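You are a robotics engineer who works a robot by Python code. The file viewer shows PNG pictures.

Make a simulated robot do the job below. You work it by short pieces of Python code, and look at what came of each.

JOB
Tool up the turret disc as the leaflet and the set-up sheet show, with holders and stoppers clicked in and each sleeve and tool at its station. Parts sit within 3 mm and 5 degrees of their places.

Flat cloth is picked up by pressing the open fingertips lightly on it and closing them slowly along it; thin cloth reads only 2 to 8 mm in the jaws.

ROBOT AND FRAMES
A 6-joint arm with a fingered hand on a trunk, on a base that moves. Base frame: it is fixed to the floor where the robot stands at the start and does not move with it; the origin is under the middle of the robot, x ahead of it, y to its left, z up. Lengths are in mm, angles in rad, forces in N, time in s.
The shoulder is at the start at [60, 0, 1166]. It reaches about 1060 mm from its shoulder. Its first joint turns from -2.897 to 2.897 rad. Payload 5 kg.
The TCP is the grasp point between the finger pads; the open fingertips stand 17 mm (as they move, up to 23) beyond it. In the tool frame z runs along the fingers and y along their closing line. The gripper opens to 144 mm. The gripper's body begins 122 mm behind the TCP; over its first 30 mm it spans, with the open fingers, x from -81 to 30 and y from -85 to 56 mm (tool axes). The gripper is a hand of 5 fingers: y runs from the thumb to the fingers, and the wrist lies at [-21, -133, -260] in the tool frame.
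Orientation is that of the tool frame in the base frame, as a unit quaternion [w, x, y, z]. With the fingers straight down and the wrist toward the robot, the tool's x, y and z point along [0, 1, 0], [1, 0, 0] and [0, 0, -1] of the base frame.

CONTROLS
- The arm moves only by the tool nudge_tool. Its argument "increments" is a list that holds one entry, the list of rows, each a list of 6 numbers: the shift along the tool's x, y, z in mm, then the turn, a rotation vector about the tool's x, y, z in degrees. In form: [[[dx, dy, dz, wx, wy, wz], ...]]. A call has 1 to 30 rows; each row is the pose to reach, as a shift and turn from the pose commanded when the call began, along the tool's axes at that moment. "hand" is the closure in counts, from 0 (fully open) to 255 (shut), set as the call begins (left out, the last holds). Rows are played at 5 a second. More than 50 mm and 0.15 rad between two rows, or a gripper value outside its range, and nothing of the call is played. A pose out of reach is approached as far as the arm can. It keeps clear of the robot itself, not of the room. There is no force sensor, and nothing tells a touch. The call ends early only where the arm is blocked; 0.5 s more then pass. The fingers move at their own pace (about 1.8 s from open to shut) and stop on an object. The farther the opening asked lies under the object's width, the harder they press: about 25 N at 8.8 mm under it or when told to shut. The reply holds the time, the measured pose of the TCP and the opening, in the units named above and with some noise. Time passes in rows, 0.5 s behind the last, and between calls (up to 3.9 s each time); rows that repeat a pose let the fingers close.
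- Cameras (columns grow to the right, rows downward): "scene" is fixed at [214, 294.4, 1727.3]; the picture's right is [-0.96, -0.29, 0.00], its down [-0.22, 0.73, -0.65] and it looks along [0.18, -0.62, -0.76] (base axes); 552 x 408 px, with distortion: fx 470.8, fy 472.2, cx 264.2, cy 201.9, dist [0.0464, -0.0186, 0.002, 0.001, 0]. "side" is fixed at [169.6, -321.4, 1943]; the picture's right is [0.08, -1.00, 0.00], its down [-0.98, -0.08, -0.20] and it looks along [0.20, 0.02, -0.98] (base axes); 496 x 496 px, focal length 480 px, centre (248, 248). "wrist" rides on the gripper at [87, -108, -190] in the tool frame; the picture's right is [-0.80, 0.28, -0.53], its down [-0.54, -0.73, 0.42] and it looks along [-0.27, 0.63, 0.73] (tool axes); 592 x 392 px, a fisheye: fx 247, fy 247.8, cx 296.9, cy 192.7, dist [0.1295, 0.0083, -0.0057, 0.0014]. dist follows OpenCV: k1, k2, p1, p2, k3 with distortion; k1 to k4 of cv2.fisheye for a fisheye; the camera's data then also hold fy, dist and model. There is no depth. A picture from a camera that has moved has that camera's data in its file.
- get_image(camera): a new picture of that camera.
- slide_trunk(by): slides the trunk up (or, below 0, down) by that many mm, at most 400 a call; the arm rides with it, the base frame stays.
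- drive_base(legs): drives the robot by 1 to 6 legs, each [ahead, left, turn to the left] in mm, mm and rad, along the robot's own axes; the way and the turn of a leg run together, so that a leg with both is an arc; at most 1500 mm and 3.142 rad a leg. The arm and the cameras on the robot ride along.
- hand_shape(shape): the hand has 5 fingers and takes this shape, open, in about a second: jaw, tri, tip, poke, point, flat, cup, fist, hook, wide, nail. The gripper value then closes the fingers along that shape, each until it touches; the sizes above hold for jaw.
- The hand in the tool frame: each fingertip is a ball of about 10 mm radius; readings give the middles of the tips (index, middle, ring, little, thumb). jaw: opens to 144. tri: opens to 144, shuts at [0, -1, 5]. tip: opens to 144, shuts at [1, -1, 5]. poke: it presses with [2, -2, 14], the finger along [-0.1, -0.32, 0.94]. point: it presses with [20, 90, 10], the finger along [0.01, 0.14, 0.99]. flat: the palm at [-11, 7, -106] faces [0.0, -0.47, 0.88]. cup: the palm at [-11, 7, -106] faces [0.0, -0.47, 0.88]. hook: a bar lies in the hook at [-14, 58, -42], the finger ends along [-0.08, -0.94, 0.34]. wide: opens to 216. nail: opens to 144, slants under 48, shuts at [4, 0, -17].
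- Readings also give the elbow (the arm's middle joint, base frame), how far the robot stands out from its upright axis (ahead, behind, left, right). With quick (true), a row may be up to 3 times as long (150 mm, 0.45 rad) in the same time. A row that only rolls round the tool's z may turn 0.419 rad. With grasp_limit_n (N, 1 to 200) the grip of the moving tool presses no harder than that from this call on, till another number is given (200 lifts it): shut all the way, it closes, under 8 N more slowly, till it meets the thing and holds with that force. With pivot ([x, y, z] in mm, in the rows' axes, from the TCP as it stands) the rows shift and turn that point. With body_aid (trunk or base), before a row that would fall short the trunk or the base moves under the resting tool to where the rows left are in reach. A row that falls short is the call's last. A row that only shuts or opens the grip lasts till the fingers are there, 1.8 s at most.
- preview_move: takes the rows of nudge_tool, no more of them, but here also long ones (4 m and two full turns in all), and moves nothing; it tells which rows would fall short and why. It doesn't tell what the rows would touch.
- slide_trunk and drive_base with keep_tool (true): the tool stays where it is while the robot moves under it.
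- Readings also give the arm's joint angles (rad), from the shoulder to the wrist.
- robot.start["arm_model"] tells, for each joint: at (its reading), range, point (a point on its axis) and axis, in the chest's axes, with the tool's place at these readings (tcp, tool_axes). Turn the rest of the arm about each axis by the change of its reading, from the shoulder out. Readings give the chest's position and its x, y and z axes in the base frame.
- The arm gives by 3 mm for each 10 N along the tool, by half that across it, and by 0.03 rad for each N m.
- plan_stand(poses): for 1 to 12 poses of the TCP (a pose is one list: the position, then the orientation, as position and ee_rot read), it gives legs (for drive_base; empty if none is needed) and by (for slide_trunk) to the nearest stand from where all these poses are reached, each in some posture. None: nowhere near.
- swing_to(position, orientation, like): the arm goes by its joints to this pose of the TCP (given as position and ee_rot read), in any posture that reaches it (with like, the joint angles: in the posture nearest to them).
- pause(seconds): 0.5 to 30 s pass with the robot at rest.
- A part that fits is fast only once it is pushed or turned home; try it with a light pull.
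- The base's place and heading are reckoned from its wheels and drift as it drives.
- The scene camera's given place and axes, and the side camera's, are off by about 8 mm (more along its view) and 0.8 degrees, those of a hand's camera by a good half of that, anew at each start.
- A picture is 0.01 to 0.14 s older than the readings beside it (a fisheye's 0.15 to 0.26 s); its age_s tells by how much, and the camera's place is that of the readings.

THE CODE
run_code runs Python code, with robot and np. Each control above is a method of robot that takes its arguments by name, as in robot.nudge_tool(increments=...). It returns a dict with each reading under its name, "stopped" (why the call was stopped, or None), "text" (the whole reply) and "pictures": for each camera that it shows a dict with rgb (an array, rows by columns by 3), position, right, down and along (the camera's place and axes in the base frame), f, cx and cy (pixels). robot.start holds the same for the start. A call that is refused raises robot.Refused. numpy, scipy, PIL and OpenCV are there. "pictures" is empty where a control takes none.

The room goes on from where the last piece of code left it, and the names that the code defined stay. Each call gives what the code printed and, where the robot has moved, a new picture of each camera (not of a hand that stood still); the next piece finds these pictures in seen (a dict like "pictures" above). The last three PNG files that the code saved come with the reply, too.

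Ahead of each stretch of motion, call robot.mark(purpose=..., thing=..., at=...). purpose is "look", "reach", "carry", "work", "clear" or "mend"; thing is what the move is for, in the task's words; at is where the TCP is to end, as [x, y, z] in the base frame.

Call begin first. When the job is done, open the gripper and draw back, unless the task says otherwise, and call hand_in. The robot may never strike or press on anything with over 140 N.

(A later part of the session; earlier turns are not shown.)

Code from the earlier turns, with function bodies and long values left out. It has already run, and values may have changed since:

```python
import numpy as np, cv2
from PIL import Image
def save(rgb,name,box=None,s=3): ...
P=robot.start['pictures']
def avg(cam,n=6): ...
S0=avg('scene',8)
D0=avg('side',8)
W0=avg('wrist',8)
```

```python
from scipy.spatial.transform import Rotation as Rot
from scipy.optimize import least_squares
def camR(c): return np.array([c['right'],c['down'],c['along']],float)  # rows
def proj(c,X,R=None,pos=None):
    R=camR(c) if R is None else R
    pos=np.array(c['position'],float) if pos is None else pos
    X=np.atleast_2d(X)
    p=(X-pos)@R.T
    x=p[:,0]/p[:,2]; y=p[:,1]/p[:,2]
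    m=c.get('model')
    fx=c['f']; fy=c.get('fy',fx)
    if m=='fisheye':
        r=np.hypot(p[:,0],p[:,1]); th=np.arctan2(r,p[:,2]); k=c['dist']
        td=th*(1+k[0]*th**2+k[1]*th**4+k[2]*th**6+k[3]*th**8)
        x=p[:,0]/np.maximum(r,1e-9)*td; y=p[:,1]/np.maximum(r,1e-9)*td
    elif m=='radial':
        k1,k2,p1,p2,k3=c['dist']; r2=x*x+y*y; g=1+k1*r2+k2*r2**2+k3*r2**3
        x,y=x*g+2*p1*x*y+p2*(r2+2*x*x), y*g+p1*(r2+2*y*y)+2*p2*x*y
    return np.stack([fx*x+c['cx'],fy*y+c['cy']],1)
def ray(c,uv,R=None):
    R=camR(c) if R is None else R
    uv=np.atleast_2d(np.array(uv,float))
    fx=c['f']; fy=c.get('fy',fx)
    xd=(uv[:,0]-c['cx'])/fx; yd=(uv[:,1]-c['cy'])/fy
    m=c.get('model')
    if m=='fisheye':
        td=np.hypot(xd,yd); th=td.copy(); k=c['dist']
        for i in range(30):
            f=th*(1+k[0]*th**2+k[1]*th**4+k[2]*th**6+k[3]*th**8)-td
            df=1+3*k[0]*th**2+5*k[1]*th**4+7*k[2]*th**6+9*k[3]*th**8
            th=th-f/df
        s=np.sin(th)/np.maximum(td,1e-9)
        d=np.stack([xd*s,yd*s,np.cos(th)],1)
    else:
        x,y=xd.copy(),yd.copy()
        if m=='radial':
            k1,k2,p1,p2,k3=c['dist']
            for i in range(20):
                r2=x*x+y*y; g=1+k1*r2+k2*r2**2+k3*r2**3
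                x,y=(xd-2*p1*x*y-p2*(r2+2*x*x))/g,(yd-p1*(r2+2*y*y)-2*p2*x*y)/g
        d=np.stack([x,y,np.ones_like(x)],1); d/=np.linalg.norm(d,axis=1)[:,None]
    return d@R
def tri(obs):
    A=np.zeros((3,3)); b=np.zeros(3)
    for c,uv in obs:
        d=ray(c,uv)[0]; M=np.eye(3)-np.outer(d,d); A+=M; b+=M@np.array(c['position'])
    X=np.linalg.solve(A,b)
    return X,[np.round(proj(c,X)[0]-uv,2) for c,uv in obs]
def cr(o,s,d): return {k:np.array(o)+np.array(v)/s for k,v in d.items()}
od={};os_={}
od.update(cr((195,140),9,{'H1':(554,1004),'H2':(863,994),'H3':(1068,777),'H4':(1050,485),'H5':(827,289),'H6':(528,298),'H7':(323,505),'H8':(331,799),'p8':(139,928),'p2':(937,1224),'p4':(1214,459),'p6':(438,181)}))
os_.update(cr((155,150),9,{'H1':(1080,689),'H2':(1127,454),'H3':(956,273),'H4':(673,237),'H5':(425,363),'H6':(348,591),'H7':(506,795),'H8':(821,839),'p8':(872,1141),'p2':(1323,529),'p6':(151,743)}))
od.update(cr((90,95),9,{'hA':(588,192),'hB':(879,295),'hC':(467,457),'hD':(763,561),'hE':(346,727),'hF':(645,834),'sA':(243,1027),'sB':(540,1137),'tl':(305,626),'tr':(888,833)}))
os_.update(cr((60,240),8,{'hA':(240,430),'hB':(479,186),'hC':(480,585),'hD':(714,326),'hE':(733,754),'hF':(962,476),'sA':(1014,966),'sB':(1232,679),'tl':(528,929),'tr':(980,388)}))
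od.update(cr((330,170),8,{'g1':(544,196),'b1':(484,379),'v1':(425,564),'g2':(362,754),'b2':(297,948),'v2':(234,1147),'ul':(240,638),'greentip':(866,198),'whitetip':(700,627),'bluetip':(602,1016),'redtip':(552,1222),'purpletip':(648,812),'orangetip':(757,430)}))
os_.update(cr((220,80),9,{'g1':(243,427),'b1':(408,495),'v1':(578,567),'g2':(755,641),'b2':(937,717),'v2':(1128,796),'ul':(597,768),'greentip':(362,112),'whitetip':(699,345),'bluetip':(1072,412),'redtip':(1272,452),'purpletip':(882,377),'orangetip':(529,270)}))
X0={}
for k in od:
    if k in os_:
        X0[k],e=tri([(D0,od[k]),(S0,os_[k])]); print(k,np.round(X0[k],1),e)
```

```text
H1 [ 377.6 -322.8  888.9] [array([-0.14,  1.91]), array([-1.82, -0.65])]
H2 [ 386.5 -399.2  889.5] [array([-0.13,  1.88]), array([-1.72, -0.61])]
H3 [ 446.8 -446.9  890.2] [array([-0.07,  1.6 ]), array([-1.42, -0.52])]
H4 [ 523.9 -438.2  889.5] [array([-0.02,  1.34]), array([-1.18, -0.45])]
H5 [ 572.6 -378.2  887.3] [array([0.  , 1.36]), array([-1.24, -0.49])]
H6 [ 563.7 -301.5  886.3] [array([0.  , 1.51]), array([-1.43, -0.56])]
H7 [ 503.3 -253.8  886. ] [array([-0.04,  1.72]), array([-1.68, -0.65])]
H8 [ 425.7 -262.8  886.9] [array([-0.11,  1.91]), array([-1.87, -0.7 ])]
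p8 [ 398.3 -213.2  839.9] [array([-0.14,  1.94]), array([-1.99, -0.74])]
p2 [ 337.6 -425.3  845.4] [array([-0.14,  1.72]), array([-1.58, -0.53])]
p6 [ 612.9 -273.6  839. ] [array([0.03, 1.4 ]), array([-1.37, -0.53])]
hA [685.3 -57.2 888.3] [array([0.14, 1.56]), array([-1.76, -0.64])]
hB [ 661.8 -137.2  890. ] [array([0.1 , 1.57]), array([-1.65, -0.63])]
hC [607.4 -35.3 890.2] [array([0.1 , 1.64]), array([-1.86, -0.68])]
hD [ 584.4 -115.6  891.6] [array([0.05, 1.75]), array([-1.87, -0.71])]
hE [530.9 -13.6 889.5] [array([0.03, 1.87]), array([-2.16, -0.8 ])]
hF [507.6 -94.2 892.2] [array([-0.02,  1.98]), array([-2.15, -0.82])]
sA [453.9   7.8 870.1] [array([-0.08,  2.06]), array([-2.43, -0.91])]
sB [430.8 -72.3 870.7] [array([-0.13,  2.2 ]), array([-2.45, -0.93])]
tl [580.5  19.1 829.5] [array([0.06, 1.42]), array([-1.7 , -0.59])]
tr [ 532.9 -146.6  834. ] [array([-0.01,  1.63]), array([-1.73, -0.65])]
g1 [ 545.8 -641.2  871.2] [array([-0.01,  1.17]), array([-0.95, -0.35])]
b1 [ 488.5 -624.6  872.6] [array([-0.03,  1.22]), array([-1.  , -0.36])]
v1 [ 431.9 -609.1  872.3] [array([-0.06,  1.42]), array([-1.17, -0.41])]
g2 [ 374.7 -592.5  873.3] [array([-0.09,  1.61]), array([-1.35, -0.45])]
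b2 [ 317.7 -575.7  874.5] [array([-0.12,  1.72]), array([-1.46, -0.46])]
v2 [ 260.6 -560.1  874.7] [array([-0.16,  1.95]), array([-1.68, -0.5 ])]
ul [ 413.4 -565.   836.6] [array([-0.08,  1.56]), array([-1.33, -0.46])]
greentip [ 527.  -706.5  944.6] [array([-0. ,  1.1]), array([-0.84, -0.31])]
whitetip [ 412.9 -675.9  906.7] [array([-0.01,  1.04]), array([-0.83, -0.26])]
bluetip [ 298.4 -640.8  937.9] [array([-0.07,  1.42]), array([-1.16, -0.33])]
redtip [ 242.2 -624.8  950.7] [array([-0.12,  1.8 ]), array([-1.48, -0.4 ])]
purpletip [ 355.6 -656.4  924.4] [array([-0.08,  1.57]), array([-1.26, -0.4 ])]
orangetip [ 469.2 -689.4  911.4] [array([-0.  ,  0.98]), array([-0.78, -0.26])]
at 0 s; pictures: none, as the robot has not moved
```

```python
ps=[]
for i in range(6):
    r=robot.get_image(camera='wrist'); p=r['pictures']['wrist']; ps.append(np.r_[p['position'],p['right'],p['along']])
print(r.keys()); print(np.round(ps,4))
def Ryaw(deg,tilt=0):
    R0=np.array([[0,1,0],[1,0,0],[0,0,-1.]]).T
    return Rot.from_euler('z',deg,degrees=True).as_matrix()@R0
def q2R(q): return Rot.from_quat([q[1],q[2],q[3],q[0]]).as_matrix()
def R2q(R):
    q=Rot.from_matrix(R).as_quat(); return [q[3],q[0],q[1],q[2]]
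cmdP=np.array(robot.start['position']); cmdR=Ryaw(0)
def row(p,R):
    return list(map(float,np.r_[cmdR.T@(np.array(p)-cmdP),np.degrees(Rot.from_matrix(cmdR.T@R).as_rotvec())]))
for yaw in (0,-16,-45,-60,30):
    pts=[(200,-520,1080),(420,-330,1030),(507,-94,960),(685,-57,870),(572,-378,900),(377,-322,900),(242,-625,870),(545,-700,870)]
    r=robot.preview_move(increments=[[row(p,Ryaw(yaw)) for p in pts]])
    print(yaw,r['text'])
# leaflet corners
def onplane(c,uv,z):
    d=ray(c,uv)[0]; p=np.array(c['position']); return p+d*(z-p[2])/d[2]
print(tri([(D0,np.array([180+48/5,455/5])),(S0,np.array([343/5,1358/5]))]))
print(tri([(D0,np.array([180+823/5,715/5])),(S0,np.array([928/5,797/5]))]))
print(tri([(D0,np.array([180+1070/5,127/5])),(S0,np.array([612/5,283/5]))]))
```

```text
dict_keys(['stopped', 'text', 'taken', 'pictures'])
[[-2.2930e+02 -3.4180e+02  1.2969e+03  2.8290e-01 -7.9780e-01  5.3250e-01
   6.2580e-01 -2.6730e-01 -7.3270e-01]
 [-2.2930e+02 -3.4180e+02  1.2969e+03  2.8290e-01 -7.9780e-01  5.3250e-01
   6.2580e-01 -2.6730e-01 -7.3270e-01]
 [-2.2930e+02 -3.4180e+02  1.2969e+03  2.8290e-01 -7.9780e-01  5.3250e-01
   6.2580e-01 -2.6730e-01 -7.3270e-01]
 [-2.2930e+02 -3.4180e+02  1.2969e+03  2.8290e-01 -7.9780e-01  5.3250e-01
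   6.2580e-01 -2.6730e-01 -7.3270e-01]
 [-2.2930e+02 -3.4180e+02  1.2969e+03  2.8290e-01 -7.9780e-01  5.3250e-01
   6.2580e-01 -2.6730e-01 -7.3270e-01]
 [-2.2930e+02 -3.4180e+02  1.2969e+03  2.8290e-01 -7.9780e-01  5.3250e-01
   6.2580e-01 -2.6730e-01 -7.3270e-01]]
0 would fall short: row 8 (row 8: the arm is stretched; short by 60.0 mm and 0.0 rad; no clear posture reaches the last pose from here; it does with the base 71.0 mm ahead and -71.0 to the left; it does with the tool turned by [-0.367, -0.367, 0.0] rad about the base axes; with body_aid the robot looks for a place from which the rows are in reach)
fingertips at the last pose, as now bent (base frame): [[628.0, -691.0, 866.0], [629.0, -716.0, 865.0], [630.0, -739.0, 871.0], [627.0, -761.0, 897.0], [464.0, -700.0, 868.0]]
-16 would fall short: row 5, 8 (row 5: joint 4 at its end (1 is at the shoulder); short by 246.0 mm and 0.0 rad; another posture of the arm reaches the last pose; with body_aid the robot looks for a place from which the rows are in reach)
fingertips at the last pose, as now bent (base frame): [[627.0, -714.0, 866.0], [621.0, -738.0, 865.0], [616.0, -761.0, 871.0], [607.0, -781.0, 897.0], [467.0, -677.0, 868.0]]
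-45 would fall short: row 6, 7, 8 (row 6: joint 4 at its end (1 is at the shoulder); short by 65.0 mm and 0.017 rad; another posture of the arm reaches the last pose; with body_aid the robot looks for a place from which the rows are in reach)
fingertips at the last pose, as now bent (base frame): [[610.0, -751.0, 866.0], [593.0, -770.0, 865.0], [578.0, -787.0, 871.0], [560.0, -800.0, 897.0], [488.0, -642.0, 868.0]]
-60 would fall short: row 7, 8 (row 7: joint 4 at its end (1 is at the shoulder); short by 235.0 mm and 0.017 rad; another posture of the arm reaches the last pose; with body_aid the robot looks for a place from which the rows are in reach)
fingertips at the last pose, as now bent (base frame): [[595.0, -766.0, 866.0], [574.0, -779.0, 865.0], [554.0, -792.0, 871.0], [534.0, -800.0, 897.0], [505.0, -628.0, 868.0]]
30 would fall short: row 8 (row 8: the arm is stretched; short by 188.0 mm and 0.0 rad; no clear posture reaches the last pose from here; it does with the base 0.0 mm ahead and -200.0 to the left; with body_aid the robot looks for a place from which the rows are in reach)
fingertips at the last pose, as now bent (base frame): [[612.0, -652.0, 866.0], [626.0, -673.0, 865.0], [638.0, -693.0, 871.0], [646.0, -713.0, 897.0], [475.0, -742.0, 868.0]]
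(array([ 794.28596168, -119.61592501,  824.27790672]), [array([0.14, 1.29]), array([-1.4 , -0.51])])
(array([ 683.99020121, -519.63967311,  825.38070326]), [array([-0. ,  1.6]), array([-1.35, -0.57])])
(array([ 825.91031739, -561.57553187, 1087.43524277]), [array([0.05, 1.23]), array([-0.92, -0.49])])
at 0 s; pictures: scene, wrist, side
```

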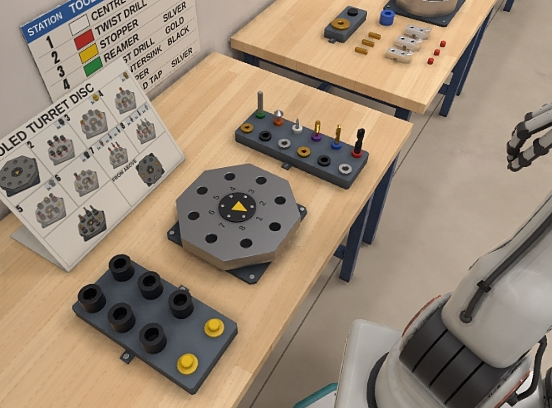

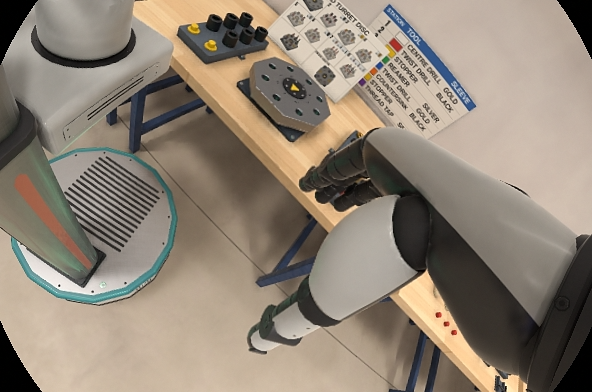

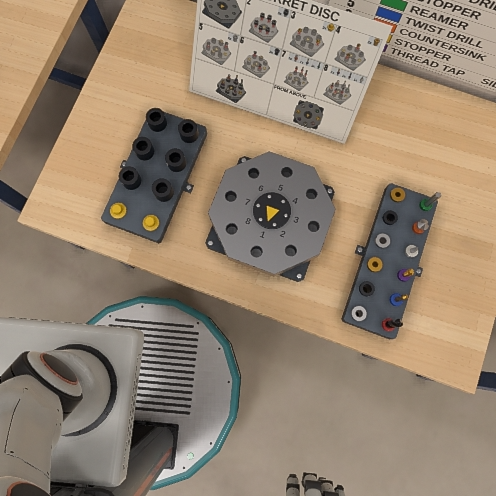

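```python
AM=robot.start['arm_model']
q_at=np.array(AM['at']); rng=np.array(AM['range']); Jp=np.array(AM['point']); Ja=np.array(AM['axis'])
chestP=np.array(robot.start['chest position']); chestR=np.array(robot.start['chest axes']).T
def fk(q,full=False,cP=None):
    cP=chestP if cP is None else cP
    R=np.eye(3); t=np.zeros(3); pts=[]
    for i in range(7):
        pts.append(R@Jp[i]+t)
        if i==2: continue
        Ri=Rot.from_rotvec(Ja[i]/np.linalg.norm(Ja[i])*(q[i]-q_at[i])).as_matrix()
        t=t+R@(Jp[i]-Ri@Jp[i]); R=R@Ri
    p=chestR@(R@np.array(AM['tcp'])+t)+cP
    Rt=chestR@R@np.array(AM['tool_axes']).T
    if full: return p,Rt,[chestR@x+cP for x in pts]
    return p,Rt
idx=[0,1,3,4,5,6]
def ik(p,R,q0):
    def f(x):
        q=np.zeros(7); q[idx]=x
        pp,RR=fk(q)
        return np.r_[pp-p,300*Rot.from_matrix(RR@R.T).as_rotvec()]
    s=least_squares(f,np.array(q0)[idx],method='lm')
    q=np.zeros(7); q[idx]=s.x
    return q,np.abs(s.fun).max()
def pathik(poses,q0,n=8):
    out=[];q=np.array(q0); p0,R0=fk(q)
    for p,R in poses:
        rv=Rot.from_matrix(R@R0.T).as_rotvec()
        for k in range(1,n+1):
            q,e=ik(p0+(np.array(p)-p0)*k/n,Rot.from_rotvec(rv*k/n).as_matrix()@R0,q)
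        p0,R0=np.array(p,float),R; out.append((q.copy(),e))
    return out
print(fk(q_at))
np.set_printoptions(suppress=True,linewidth=160,precision=3)
for yaw in (0,-16,-45,-75):
    pts=[(200,-520,1080),(420,-330,1030),(507,-94,960),(430,-72,865),(685,-57,870),(572,-378,900),(377,-322,900),(377,-322,1020),(242,-625,870),(530,-700,870)]
    print(yaw)
    for p,(q,e) in zip(pts,pathik([(p,Ryaw(yaw)) for p in pts],q_at)): print(p,q,round(e,1))
```

```text
(array([-121.13818, -427.84942, 1108.98305]), array([[ 9.00990000e-04,  1.00000143e+00, -2.00000000e-04],
       [ 1.00000081e+00, -8.98830000e-04,  0.00000000e+00],
       [ 9.90000000e-07, -2.00810000e-04, -1.00000224e+00]]))
0
(200, -520, 1080) [ 1.559  0.345  0.     1.682  0.292  1.427 -2.257] 0.0
(420, -330, 1030) [ 0.999  0.095  0.     2.145  0.654  0.839 -1.844] 0.0
(507, -94, 960) [ 0.355  0.03   0.     2.445  1.27   0.25  -1.677] 0.0
(430, -72, 865) [ 0.379  0.175  0.     2.678  2.402  0.452 -2.976] 0.0
(685, -57, 870) [ 0.16   0.58   0.     1.938  1.709  0.112 -1.894] 0.0
(572, -378, 900) [ 0.813  0.626  0.     1.753  0.889  0.614 -1.839] 0.0
(377, -322, 900) [ 1.081  0.307  0.     2.291  1.083  0.687 -2.361] 0.0
(377, -322, 1020) [ 1.081  0.04   0.     2.241  0.672  0.867 -1.957] 0.0
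(242, -625, 870) [ 1.496  0.905  0.     1.333  0.46   1.189 -2.291] 0.0
(530, -700, 870) [ 1.133  1.509  0.     0.205  0.249  1.355 -1.691] 13.8
-16
(200, -520, 1080) [ 1.559  0.247  0.     1.816  0.421  1.19  -1.994] 0.0
(420, -330, 1030) [ 0.948  0.015  0.     2.24   0.708  0.596 -1.507] 0.0
(507, -94, 960) [ 0.246  0.     0.     2.479  2.287 -0.03  -2.246] 0.0
(430, -72, 865) [ 0.235  0.155  0.     2.712  0.182 -0.43   0.076] 0.0
(685, -57, 870) [ 0.084  0.57   0.     1.956  1.425 -0.137 -1.199] 0.0
(572, -378, 900) [ 0.765  0.569  0.     1.853 -1.901 -0.362  1.704] 0.0
(377, -322, 900) [ 1.034  0.244  0.     2.391 -1.456 -0.492  1.063] 0.0
(377, -322, 1020) [ 1.034 -0.047  0.     2.337 -2.056 -0.63   1.812] 0.0
(242, -625, 870) [ 1.493  0.813  0.     1.505 -1.989 -0.932  1.527] 0.0
(530, -700, 870) [ 1.115  1.387  0.     0.431 -2.258 -1.106  2.348] 0.0
-45
(200, -520, 1080) [ 1.502  0.086  0.     2.018  0.517  0.754 -1.406] 0.0
(420, -330, 1030) [ 0.787 -0.071  0.     2.333 -0.063  0.27  -0.075] 0.0
(507, -94, 960) [ 0.046  0.039  0.     2.435 -1.357  0.516  1.69 ] 0.0
(430, -72, 865) [-0.024  0.186  0.     2.661 -2.076  0.562  2.53 ] 0.0
(685, -57, 870) [-0.042  0.614  0.     1.876 -1.368  0.568  1.751] 0.0
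(572, -378, 900) [ 0.64   0.525  0.     1.93  -1.113  0.114  1.17 ] 0.0
(377, -322, 900) [ 0.866  0.171  0.     2.499 -3.468  0.207  3.296] 0.0
(377, -322, 1020) [ 0.865 -0.15   0.     2.442 -6.114  0.244  5.933] 0.0
(242, -625, 870) [ 1.439  0.684  0.     1.746 -5.244  0.475  4.487] 0.0
(530, -700, 870) [ 1.045  1.124  0.     0.924 -6.092  0.566  5.631] 0.0
-75
(200, -520, 1080) [ 1.361 -0.01   0.     2.128 -0.027  0.44  -0.231] 0.0
(420, -330, 1030) [ 0.598 -0.034  0.     2.294 -1.037  0.622  1.246] 0.0
(507, -94, 960) [-0.073  0.168  0.     2.271 -1.196  0.956  1.837] 0.0
(430, -72, 865) [-0.159  0.283  0.     2.495 -1.42   0.808  2.346] 0.0
(685, -57, 870) [-0.114  0.73   0.     1.661 -1.164  1.017  1.789] 0.0
(572, -378, 900) [ 0.51   0.569  0.     1.854 -1.265  0.58   1.602] 0.0
(377, -322, 900) [ 0.652  0.189  0.     2.473 -1.828  0.441  2.168] 0.0
(377, -322, 1020) [ 0.651 -0.124  0.     2.416 -1.055  0.561  1.262] 0.0
(242, -625, 870) [ 1.324  0.618  0.     1.867 -2.395 -0.016  2.391] 0.0
(530, -700, 870) [ 0.948  1.095  0.     0.978 -0.608  0.579  0.555] 0.0
at 0 s; pictures: none, as the robot has not moved
```

```python
chestP0=chestP.copy()
pts=[(200,-520,1080),(420,-330,1030),(507,-94,960),(430,-72,865),(454,8,865),(685,-57,870),(572,-378,900),(377,-322,900),(377,-322,1020),(242,-625,870),(530,-700,870)]
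for dz in (-120,-200,-280):
  chestP=chestP0+[0,0,dz]
  for yaw in (0,-16,-45,-61):
    o=pathik([(p,Ryaw(yaw)) for p in pts],q_at,n=4)
    Q=np.array([q for q,e in o])
    print(dz,yaw,'j4',Q[:,3].round(2),'\n     j5',Q[:,4].round(2),'\n     j6',Q[:,5].round(2),'err',max(e for q,e in o).round(1))
chestP=chestP0.copy()
```

```text
-120 0 j4 [1.49 1.99 2.33 2.65 2.64 1.92 1.71 2.24 2.09 1.31 0.21] 
     j5 [0.14 0.38 0.36 0.94 0.27 0.32 0.57 0.67 0.39 0.33 0.16] 
     j6 [1.7  1.1  0.53 0.31 0.13 0.29 0.78 0.87 1.13 1.36 1.51] err 15.2
-120 -16 j4 [1.62 2.08 2.36 2.69 2.64 1.94 1.81 2.34 2.18 1.48 0.31] 
     j5 [ 0.24  0.35 -0.17 -0.26 -1.09 -0.55  0.53  0.76  0.38  0.48  0.15] 
     j6 [1.45 0.88 0.44 0.14 0.3  0.3  0.54 0.63 0.91 1.1  1.33] err 0.0
-120 -45 j4 [1.82 2.16 2.32 2.64 2.54 1.86 1.88 2.44 2.27 1.73 0.89] 
     j5 [ 0.26 -0.17 -0.93 -1.22 -1.22 -1.06 -0.38  0.17 -0.07  0.63  0.06] 
     j6 [1.04 0.65 0.76 0.6  0.78 0.71 0.36 0.24 0.64 0.62 0.77] err 0.0
-120 -61 j4 [1.9  2.16 2.25 2.56 2.44 1.76 1.86 2.45 2.27 1.81 0.96] 
     j5 [ 0.1  -0.58 -1.05 -1.21 -1.17 -1.1  -0.84 -0.79 -0.52  0.5  -0.25] 
     j6 [0.86 0.74 1.   0.85 1.01 0.97 0.53 0.34 0.7  0.4  0.7 ] err 0.0
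-200 0 j4 [1.29 1.83 2.2  2.56 2.54 1.85 1.62 2.15 1.93 1.23 0.21] 
     j5 [ 0.03  0.25  0.15  0.37 -0.03  0.11  0.4   0.47  0.26  0.24  0.12] 
     j6 [1.91 1.29 0.76 0.55 0.44 0.49 0.94 1.04 1.33 1.51 1.59] err 20.5
-200 -16 j4 [1.44 1.92 2.23 2.59 2.54 1.87 1.72 2.24 2.02 1.41 0.21] 
     j5 [ 0.13  0.19 -0.22 -0.19 -0.64 -0.41  0.32  0.48  0.23  0.36  0.07] 
     j6 [1.65 1.08 0.7  0.47 0.54 0.49 0.71 0.81 1.12 1.24 1.47] err 5.3
-200 -45 j4 [1.64 2.   2.19 2.54 2.45 1.79 1.8  2.34 2.11 1.66 0.78] 
     j5 [ 0.13 -0.23 -0.84 -0.96 -1.06 -0.95 -0.33 -0.02 -0.16  0.43 -0.04] 
     j6 [1.24 0.89 0.96 0.81 0.97 0.85 0.57 0.52 0.89 0.77 0.95] err 0.0
-200 -61 j4 [1.71 2.   2.12 2.47 2.36 1.69 1.78 2.34 2.11 1.74 0.86] 
     j5 [-0.02 -0.57 -1.01 -1.07 -1.1  -1.04 -0.71 -0.55 -0.51  0.26 -0.29] 
     j6 [1.08 0.96 1.19 1.05 1.2  1.11 0.71 0.58 0.93 0.57 0.88] err 0.0
-280 0 j4 [1.01 1.63 2.03 2.41 2.4  1.74 1.49 2.01 1.74 1.1  0.21] 
     j5 [-0.1   0.13  0.02  0.15 -0.13 -0.01  0.26  0.32  0.14  0.14  0.09] 
     j6 [2.18 1.49 0.99 0.8  0.72 0.7  1.12 1.23 1.53 1.69 1.65] err 28.9
-280 -16 j4 [1.18 1.72 2.06 2.44 2.4  1.76 1.6  2.1  1.82 1.29 0.21] 
     j5 [ 0.01  0.07 -0.28 -0.24 -0.56 -0.39  0.17  0.3   0.1   0.25  0.03] 
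     j6 [1.88 1.3  0.94 0.75 0.79 0.7  0.91 1.01 1.33 1.4  1.54] err 14.2
-280 -45 j4 [1.41 1.8  2.02 2.4  2.32 1.68 1.67 2.19 1.91 1.55 0.52] 
     j5 [ 0.01 -0.3  -0.82 -0.88 -1.   -0.89 -0.34 -0.12 -0.24  0.28 -0.16] 
     j6 [1.47 1.12 1.17 1.03 1.18 1.02 0.78 0.77 1.12 0.95 1.22] err 0.0
-280 -61 j4 [1.48 1.8  1.96 2.34 2.24 1.57 1.65 2.2  1.91 1.63 0.64] 
     j5 [-0.12 -0.59 -1.01 -1.04 -1.1  -1.03 -0.66 -0.51 -0.54  0.11 -0.36] 
     j6 [1.32 1.18 1.39 1.26 1.41 1.28 0.9  0.82 1.16 0.77 1.13] err 0.0
at 0 s; pictures: none, as the robot has not moved
```

```python
LOG=[]
robot.mark(purpose='reach',thing='first holder',at=[507,-94,880])
r=robot.slide_trunk(by=-220,keep_tool=True); LOG.append(r); print(r['text'])
r=robot.hand_shape(shape='tri'); LOG.append(r); print(r['text'])
```

```text
clock: 2.5
position: [-121.5, -430.5, 1109.1]
ee_rot: [0.0, 0.708, 0.706, 0.001]
gripper_width: 143.5
shape: jaw
fingertips: [[9.1, 80.8, 4.5], [-16.5, 82.3, 5.9], [-38.3, 82.4, -0.4], [-61.0, 80.2, -25.6], [-0.3, -82.7, 3.6]]
joint angles: [2.182, 0.284, 0.0, 1.372, -0.335, 2.347, -3.0]
elbow: [-17.4, -113.0, 1365.0]
out of reach, approached as far as the arm can: row 1
trunk travel left (down, up): [-445.0, 145.0]
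robot x, y, heading: [0.6, 0.2, 0.0]
stands out: [319.0, 324.0, 319.0, 518.0]
chest position: [-1.1, -0.6, 1037.0]
chest axes: [[1.0, 0.0, 0.0011], [0.0, 1.0, 0.0008], [-0.0011, -0.0008, 1.0]]
clock: 3.4
position: [-121.5, -430.6, 1108.7]
ee_rot: [0.0, 0.708, 0.706, 0.001]
gripper_width: 142.4
shape: tri
fingertips: [[11.5, 82.0, 4.8], [-12.8, 81.8, 6.4], [-35.7, -10.6, -71.0], [-52.0, -12.9, -80.3], [-0.3, -82.7, 3.6]]
joint angles: [2.182, 0.284, 0.0, 1.372, -0.333, 2.347, -2.998]
elbow: [-19.0, -111.0, 1367.1]
trunk travel left (down, up): [-445.0, 145.0]
robot x, y, heading: [0.6, 0.2, 0.0]
stands out: [319.0, 324.0, 319.0, 518.0]
chest position: [-1.1, -0.6, 1037.0]
chest axes: [[1.0, 0.0, 0.0012], [0.0, 1.0, 0.0008], [-0.0012, -0.0008, 1.0]]
at 3 s; pictures: scene, wrist, side
```

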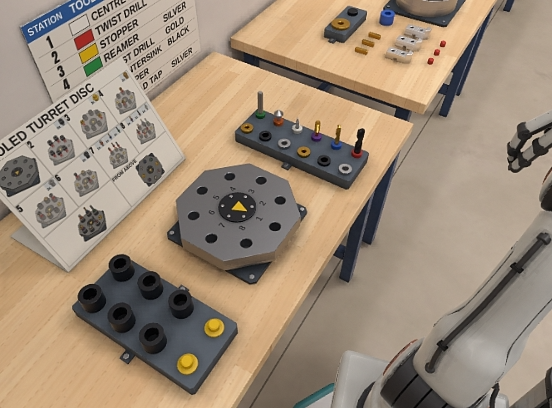

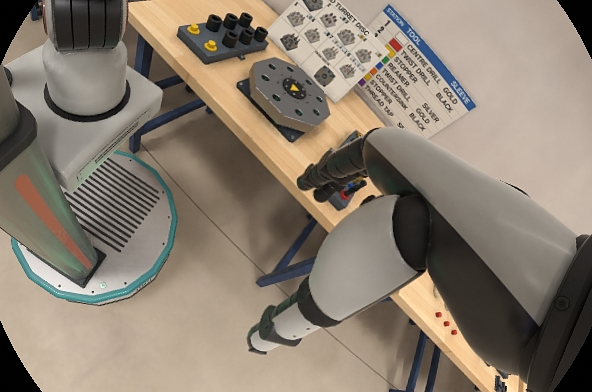

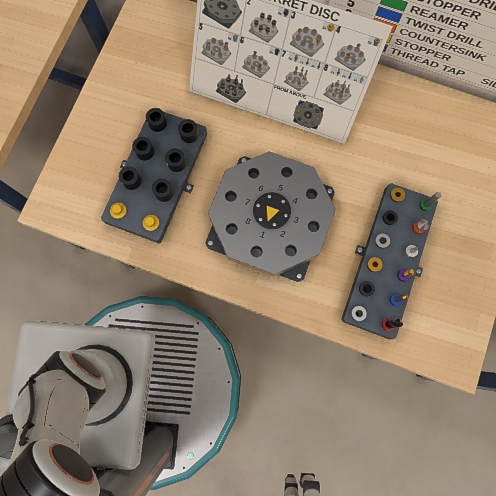

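```python
W1=avg('wrist',6); W1['rd']=LOG[-1]
print(W1['position'],W1['right'],W1['along'])
cmdP=np.array(LOG[-1]['position']); cmdR=Ryaw(0)
def cnt(w): return int(round(255*(1-w/143.)))
def brief(r):
    print('t',r['clock'],'pos',r['position'],'cmd',np.round(cmdP,1),'d',np.round(np.array(r['position'])-cmdP,1),'rot err',np.round(np.degrees(Rot.from_matrix(q2R(r['ee_rot'])@cmdR.T).as_rotvec()),2),'w',r['gripper_width'],'stop',r['stopped'])
    print('   tips',r['fingertips'][0],r['fingertips'][1],r['fingertips'][4],'q',r['joint angles'],'chest',r['chest position'])
    for l in r['text'].split('\n'):
        if l.split(':')[0] not in ('clock','position','ee_rot','gripper_width','shape','fingertips','joint angles','elbow','trunk travel left (down, up)','robot x, y, heading','stands out','chest position','chest axes'): print('   !!',l)
def play(poses,hand=None,quiet=False,**kw):
    global cmdP,cmdR
    r=None
    for i in range(0,len(poses),30):
        ch=poses[i:i+30]
        a=dict(increments=[[row(p,R) for p,R in ch]],**kw)
        if hand is not None: a['hand']=int(hand)
        r=robot.nudge_tool(**a)
        cmdP=np.array(ch[-1][0],float); cmdR=ch[-1][1]
        r['cmdP']=cmdP.copy(); r['cmdR']=cmdR.copy(); LOG.append(r)
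        if not quiet: brief(r)
        if r['stopped'] or 'out of reach' in r['text']: raise RuntimeError('stopped: '+str(r['stopped'])+r['text'])
    return r
def path(wps,blend=40,vmax=44,acc=14,v0=0,rotmax=0.13):
    """wps: list of (p,R[,vmax of the leg]); corners rounded; returns one pose per row"""
    P=[cmdP.copy()]+[np.array(w[0],float) for w in wps]; Rs=[cmdR]+[w[1] for w in wps]
    V=[w[2] if len(w)>2 else vmax for w in wps]
    rv=[Rot.from_matrix(R@cmdR.T).as_rotvec() for R in Rs]
    k=vmax/rotmax
    X=[np.r_[p,k*v] for p,v in zip(P,rv)]
    nrm=lambda d: np.maximum(np.linalg.norm(d[...,:3],axis=-1),np.linalg.norm(d[...,3:],axis=-1))
    L=[max(nrm(X[i+1]-X[i]),1e-6) for i in range(len(wps))]
    bl=blend if hasattr(blend,'__len__') else [blend]*(len(wps)-1)
    b=[0]+[min(bl[i],L[i]*(1 if i==0 else .5),L[i+1]*(1 if i==len(wps)-2 else .5)) for i in range(len(wps)-1)]+[0]
    D=[];VV=[]
    for i in range(len(wps)):
        u=(X[i+1]-X[i])/L[i]; a=X[i]+u*b[i]; e=X[i+1]-u*b[i+1]
        n=max(int((L[i]-b[i]-b[i+1])/0.5),1)
        for t in np.arange(n)/n: D.append(a+(e-a)*t); VV.append(V[i])
        if i<len(wps)-1 and b[i+1]>0:
            e2=X[i+1]+(X[i+2]-X[i+1])/L[i+1]*b[i+1]; n=max(int(b[i+1]*4),2)
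            for t in np.arange(n)/n: D.append((1-t)**2*e+2*t*(1-t)*X[i+1]+t*t*e2); VV.append(V[i]*(1-t)+V[i+1]*t)
    D.append(X[-1]); VV.append(V[-1]); D=np.array(D); v=np.array(VV,float)
    ds=nrm(np.diff(D,axis=0)); v[0]=min(v[0],max(v0,3)); v[-1]=min(v[-1],1.5)
    for i in range(1,len(v)): v[i]=min(v[i],np.sqrt(v[i-1]**2+2*acc*ds[i-1]))
    for i in range(len(v)-2,-1,-1): v[i]=min(v[i],np.sqrt(v[i+1]**2+2*acc*ds[i]))
    T=np.r_[0,np.cumsum(ds/((v[1:]+v[:-1])/2))]; n=max(int(np.ceil(T[-1])),1)
    out=[]
    for t in np.arange(1,n+1)*T[-1]/n:
        x=np.array([np.interp(t,T,D[:,j]) for j in range(6)])
        out.append((x[:3],Rot.from_rotvec(x[3:]/k).as_matrix()@cmdR))
    return out
def prev(poses):
    r=robot.preview_move(increments=[[row(p,R) for p,R in poses[:30]]]); print(r['text'].split('\n')[0])
YH=-16
ps=path([((60,-540,1100),Ryaw(-6)),((260,-500,1060),Ryaw(YH))],blend=150)
print(len(ps)); prev(ps)
r=play(ps,hand=cnt(62))
W2=avg('wrist',6); W2['rd']=r
save(W2['rgb'],'a.png',None,2.5)
```

```text
[-230.1 -340.4 1297.5] [ 0.281 -0.798  0.533] [ 0.627 -0.268 -0.732]
13
every row is in reach
t 6.8 pos [261.3, -499.6, 1058.0] cmd [ 260. -500. 1060.] d [ 1.3  0.4 -2. ] rot err [ 0.16 -0.02  0.15] w 62.9 stop None
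   tips [11.4, 41.7, 6.2] [-13.5, 41.1, 4.6] [-0.1, -43.2, 4.0] q [1.436, 0.115, 0.0, 1.709, 0.29, 1.323, -1.763] chest [0.6, -0.1, 1036.4]
   !! joints allow a turn about the tool's z of: [3.316, -1.047]
at 7 s; pictures: scene, wrist, side, a.png
```

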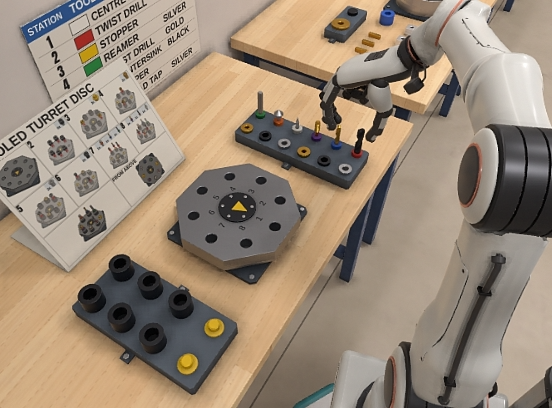

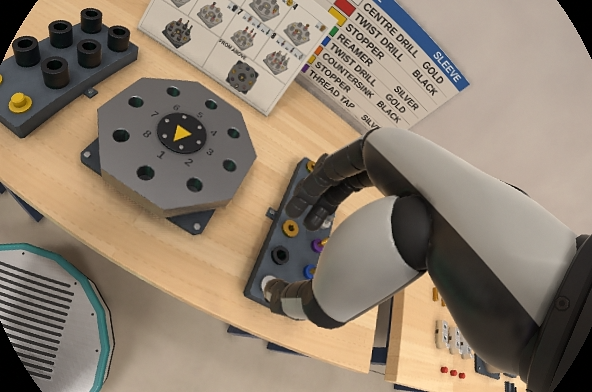

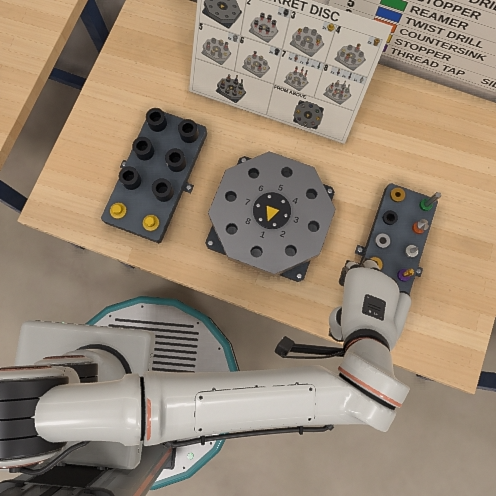

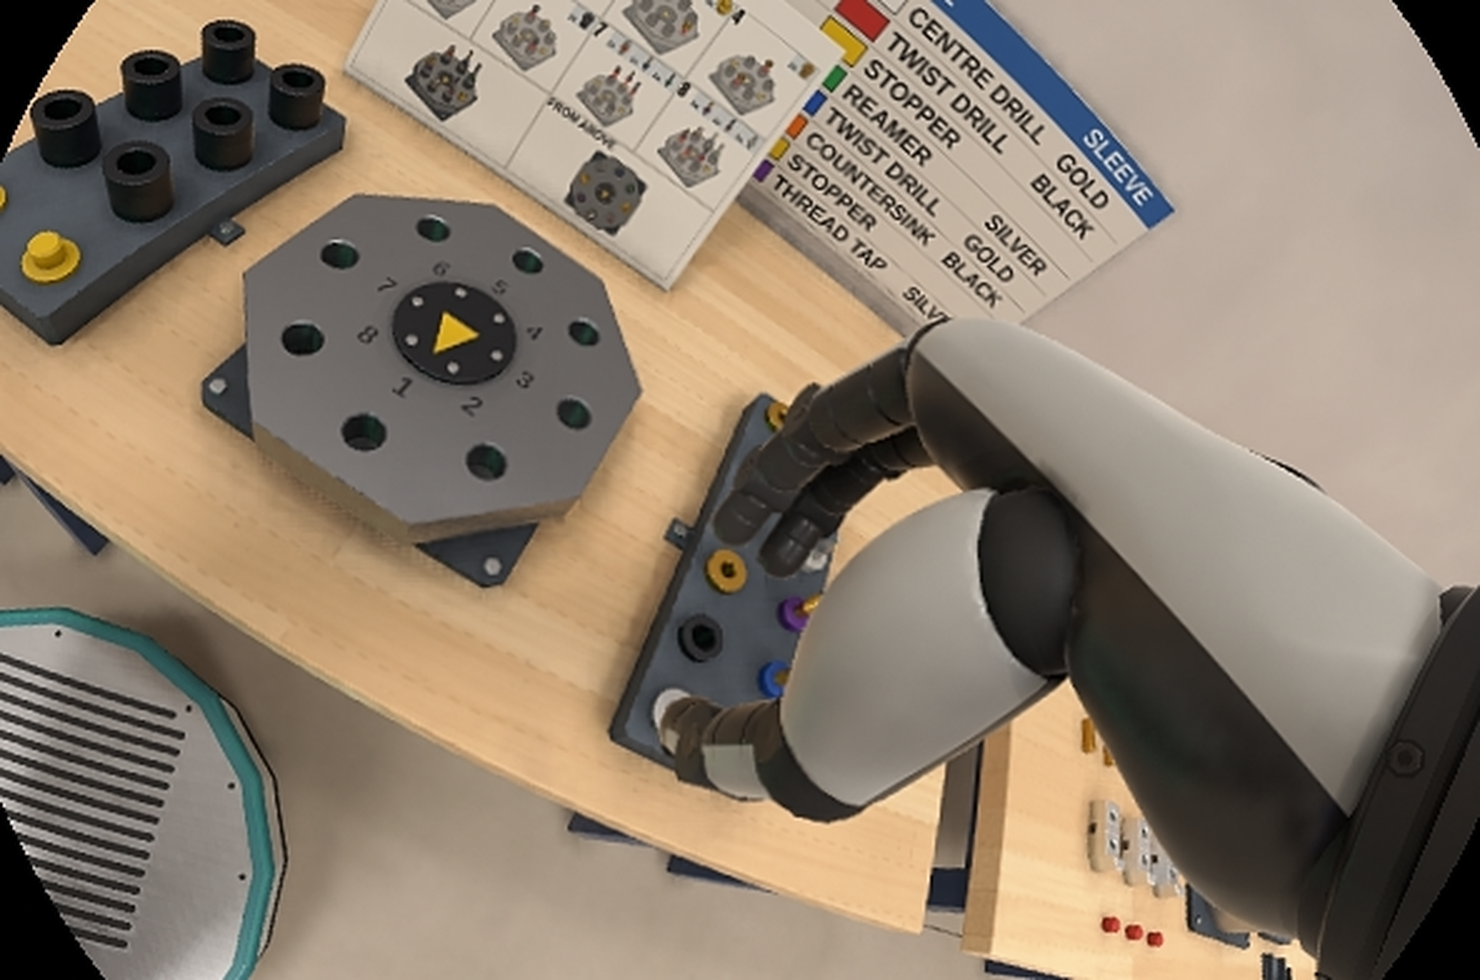

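```python
S2=avg('scene',6); D2=avg('side',6)
ps=path([((410,-300,1048),Ryaw(YH))])
r=play(ps)
W3=avg('wrist',6); W3['rd']=r; S3=avg('scene',6); D3=avg('side',6)
ps=path([((505,-96,1040),Ryaw(YH))])
r=play(ps)
W4=avg('wrist',6); W4['rd']=r; S4=avg('scene',6); D4=avg('side',6)
save(W3['rgb'],'a.png',None,2.5);save(W4['rgb'],'b.png',None,2.5); save(S3['rgb'],'c.png',(170,40,400,250),6)
```

```text
t 9.1 pos [409.4, -299.9, 1049.3] cmd [ 410. -300. 1048.] d [-0.6  0.1  1.3] rot err [ 0.    0.   -0.17] w 62.9 stop None
   tips [11.4, 41.7, 6.2] [-13.5, 41.1, 4.6] [-0.1, -43.2, 4.0] q [0.922, -0.246, 0.0, 2.11, 0.276, 0.937, -1.166] chest [-0.3, -0.5, 1037.5]
   !! joints allow a turn about the tool's z of: [4.363, -1.571]
t 11.6 pos [503.5, -95.8, 1038.6] cmd [ 505.  -96. 1040.] d [-1.5  0.2 -1.4] rot err [ 0.07 -0.09 -0.17] w 62.9 stop None
   tips [11.4, 41.7, 6.2] [-13.5, 41.1, 4.6] [-0.1, -43.2, 4.0] q [0.251, -0.347, 0.0, 2.22, -0.213, 0.723, -0.141] chest [-0.1, -0.1, 1037.5]
   !! joints allow a turn about the tool's z of: [3.84, -2.094]
at 12 s; pictures: scene, wrist, side, a.png, b.png, c.png
```

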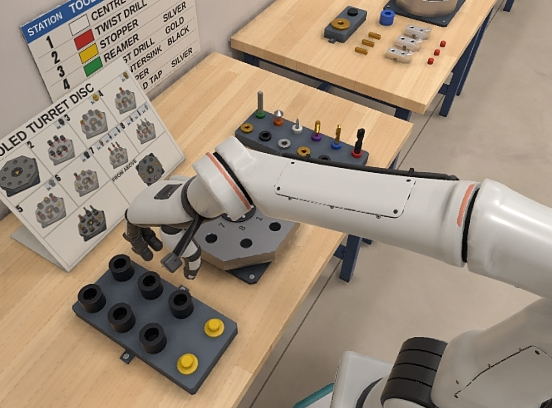

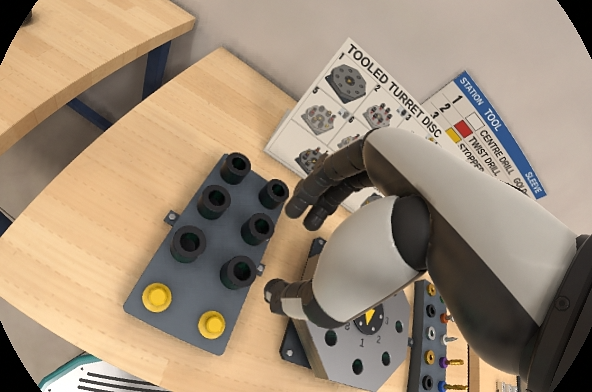

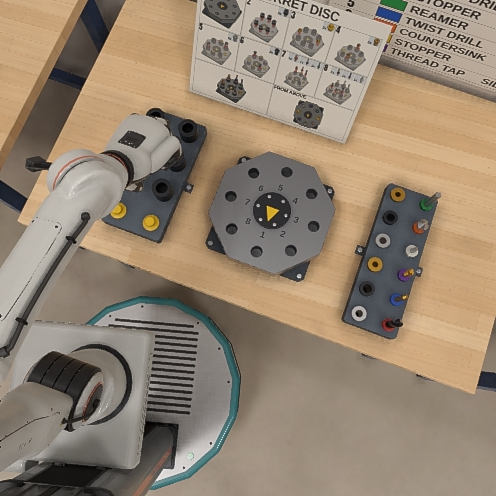

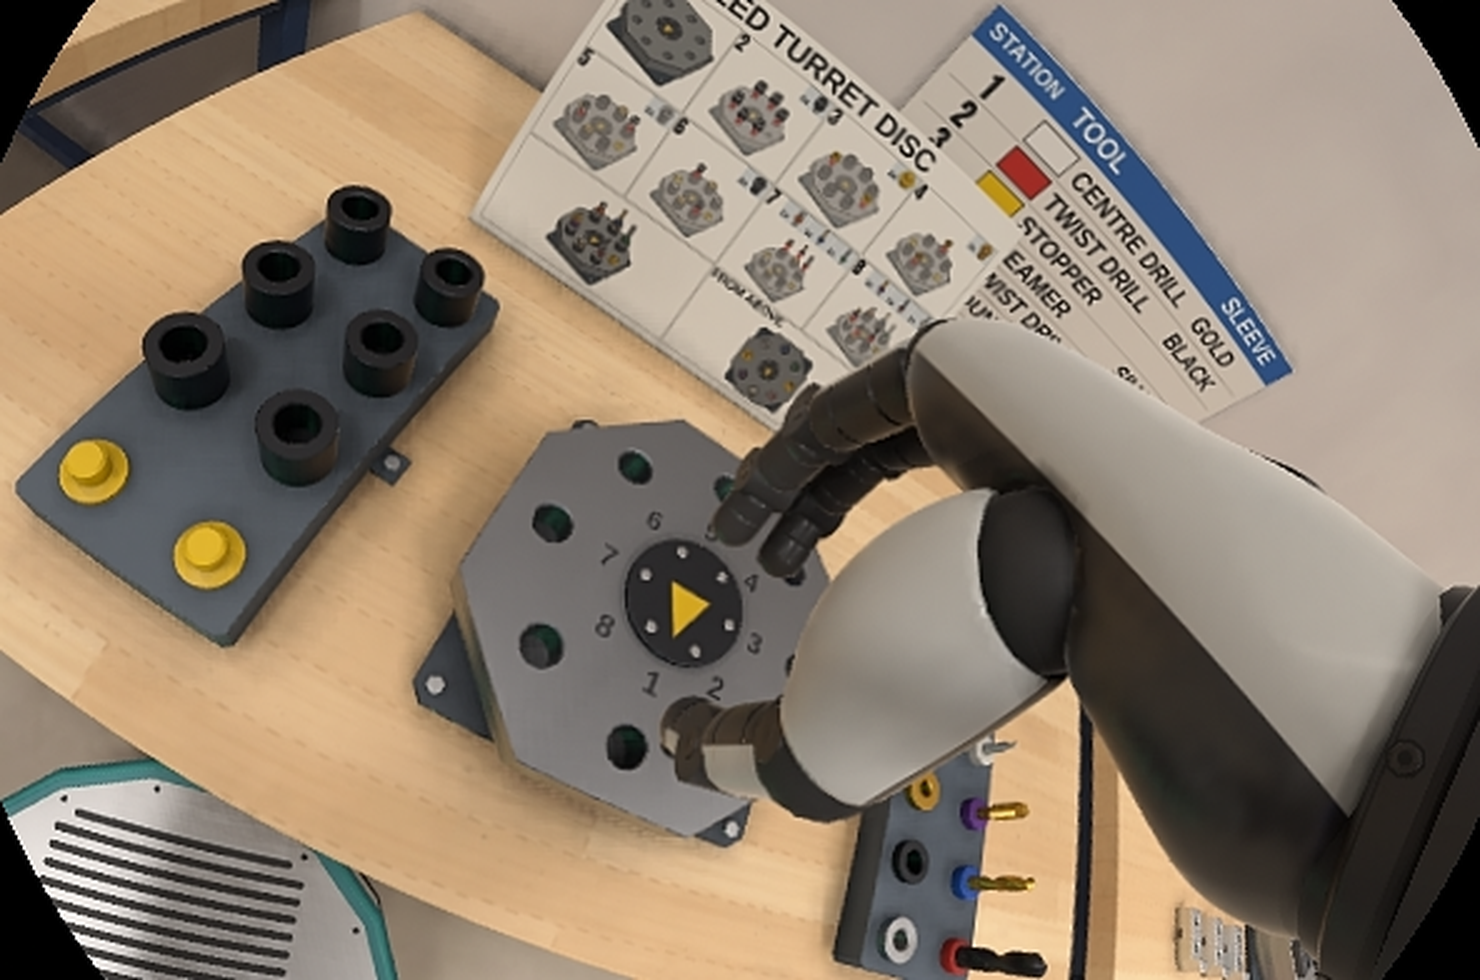

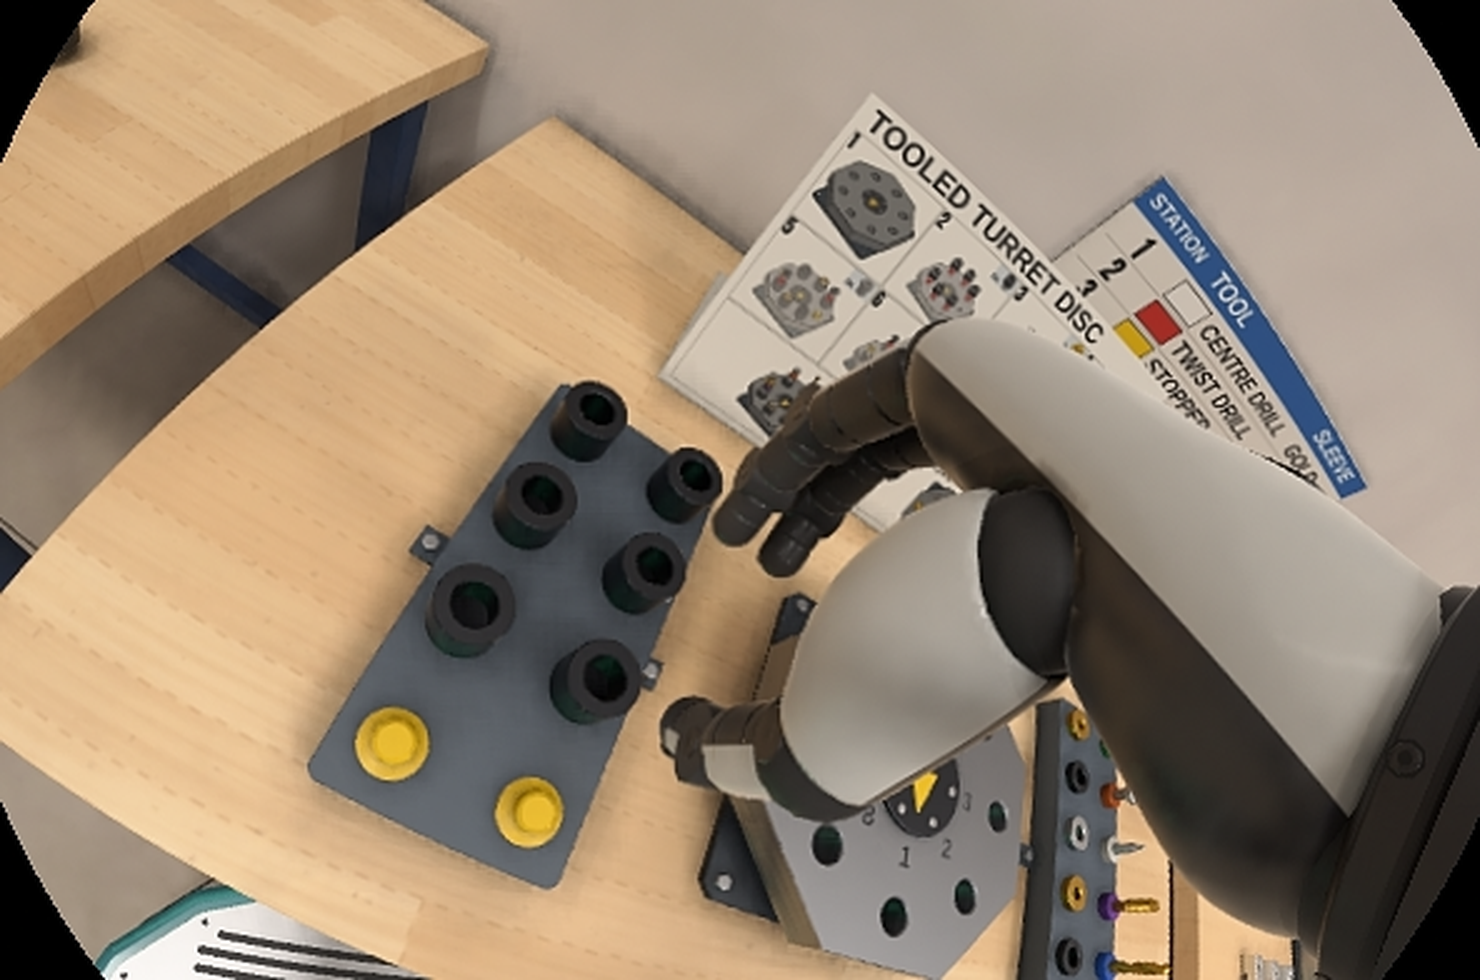

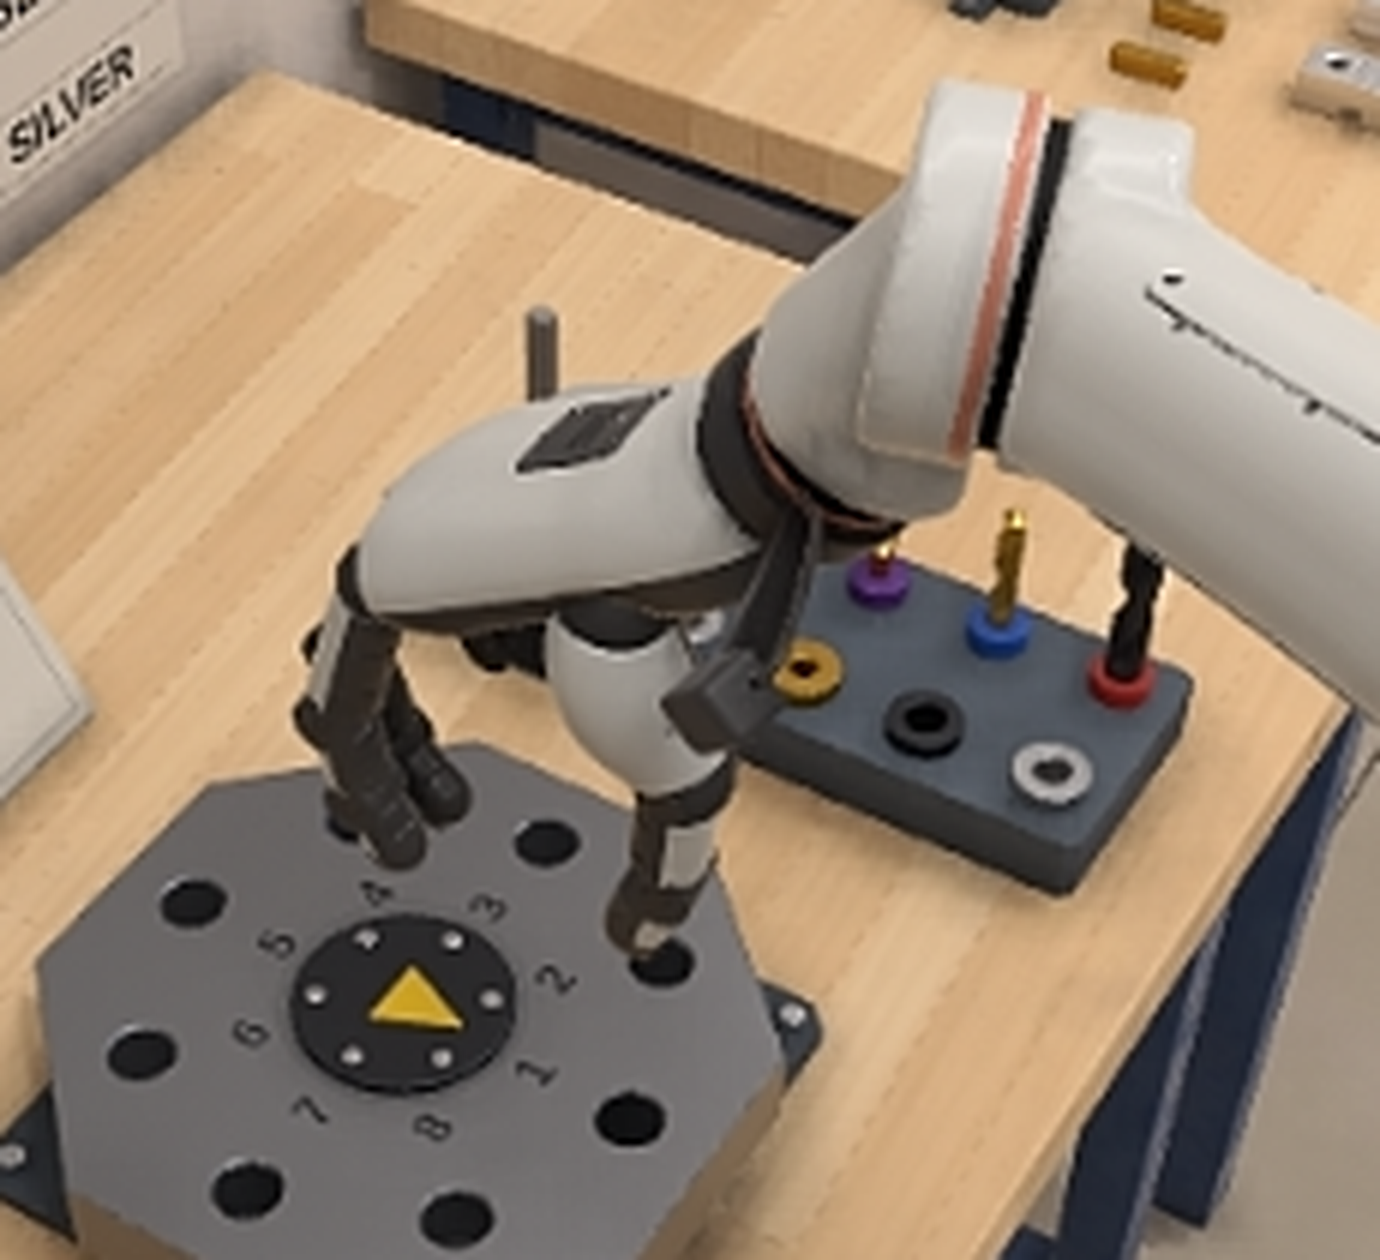

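```python
W0['rd']=robot.start
for W in (W0,W1,W2,W3,W4):
    r=W['rd']; Rc=r.get('cmdR',Ryaw(0)); pc=r.get('cmdP',np.array(r['position']))
    Rm=q2R(r['ee_rot'])
    print('cam in cmd',Rc.T@(W['position']-pc),'in meas',Rm.T@(W['position']-r['position']), np.degrees(Rot.from_matrix(Rc.T@camR(W).T).as_rotvec()),np.degrees(Rot.from_matrix(Rm.T@camR(W).T).as_rotvec()))
    print('    fk',fk(r['joint angles'],cP=np.array(r['chest position']))[0], r['position'], r['robot x, y, heading'])
for p in (LOG[-1]['pictures']['wrist'],W4): print(p['position'],p['right'])
```

```text
cam in cmd [  87.  -106.  -189.2] in meas [  87.118 -105.856 -189.227] [-34.96   45.876 142.392] [-34.985  45.751 142.299]
    fk [-121.268 -427.979 1109.175] [-123.3, -428.8, 1107.7] [0.6, 0.2, 0.0]
cam in cmd [  90.2 -108.6 -188.8] in meas [  90.16  -108.588 -188.826] [-35.012  45.994 142.432] [-34.992  45.878 142.266]
    fk [-121.136 -428.066 1109.804] [-121.5, -430.6, 1108.7] [0.6, 0.2, 0.0]
cam in cmd [  89.922 -109.425 -187.9  ] in meas [  90.004 -110.401 -189.606] [-34.848  46.023 142.372] [-35.131  45.974 142.424]
    fk [ 262.123 -497.28  1058.809] [261.3, -499.6, 1058.0] [0.6, 0.2, 0.0]
cam in cmd [  89.154 -107.748 -188.9  ] in meas [  88.908 -107.406 -187.6  ] [-35.057  45.983 142.355] [-34.965  46.002 142.203]
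    fk [ 410.57  -300.07  1049.274] [409.4, -299.9, 1049.3] [0.6, 0.2, 0.0]
cam in cmd [  90.197 -109.192 -188.6  ] in meas [  90.404 -107.732 -189.985] [-34.96   46.077 142.331] [-34.953  45.973 142.151]
    fk [ 505.445  -94.243 1038.89 ] [503.5, -95.8, 1038.6] [0.6, 0.2, 0.0]
Traceback (most recent call last):
  File "code11", line 8, in <module>
    for p in (LOG[-1]['pictures']['wrist'],W4): print(p['position'],p['right'])
              ~~~~~~~~~~~~~~~~~~~^^^^^^^^^
KeyError: 'wrist'
at 12 s; pictures: none, as the robot has not moved
```

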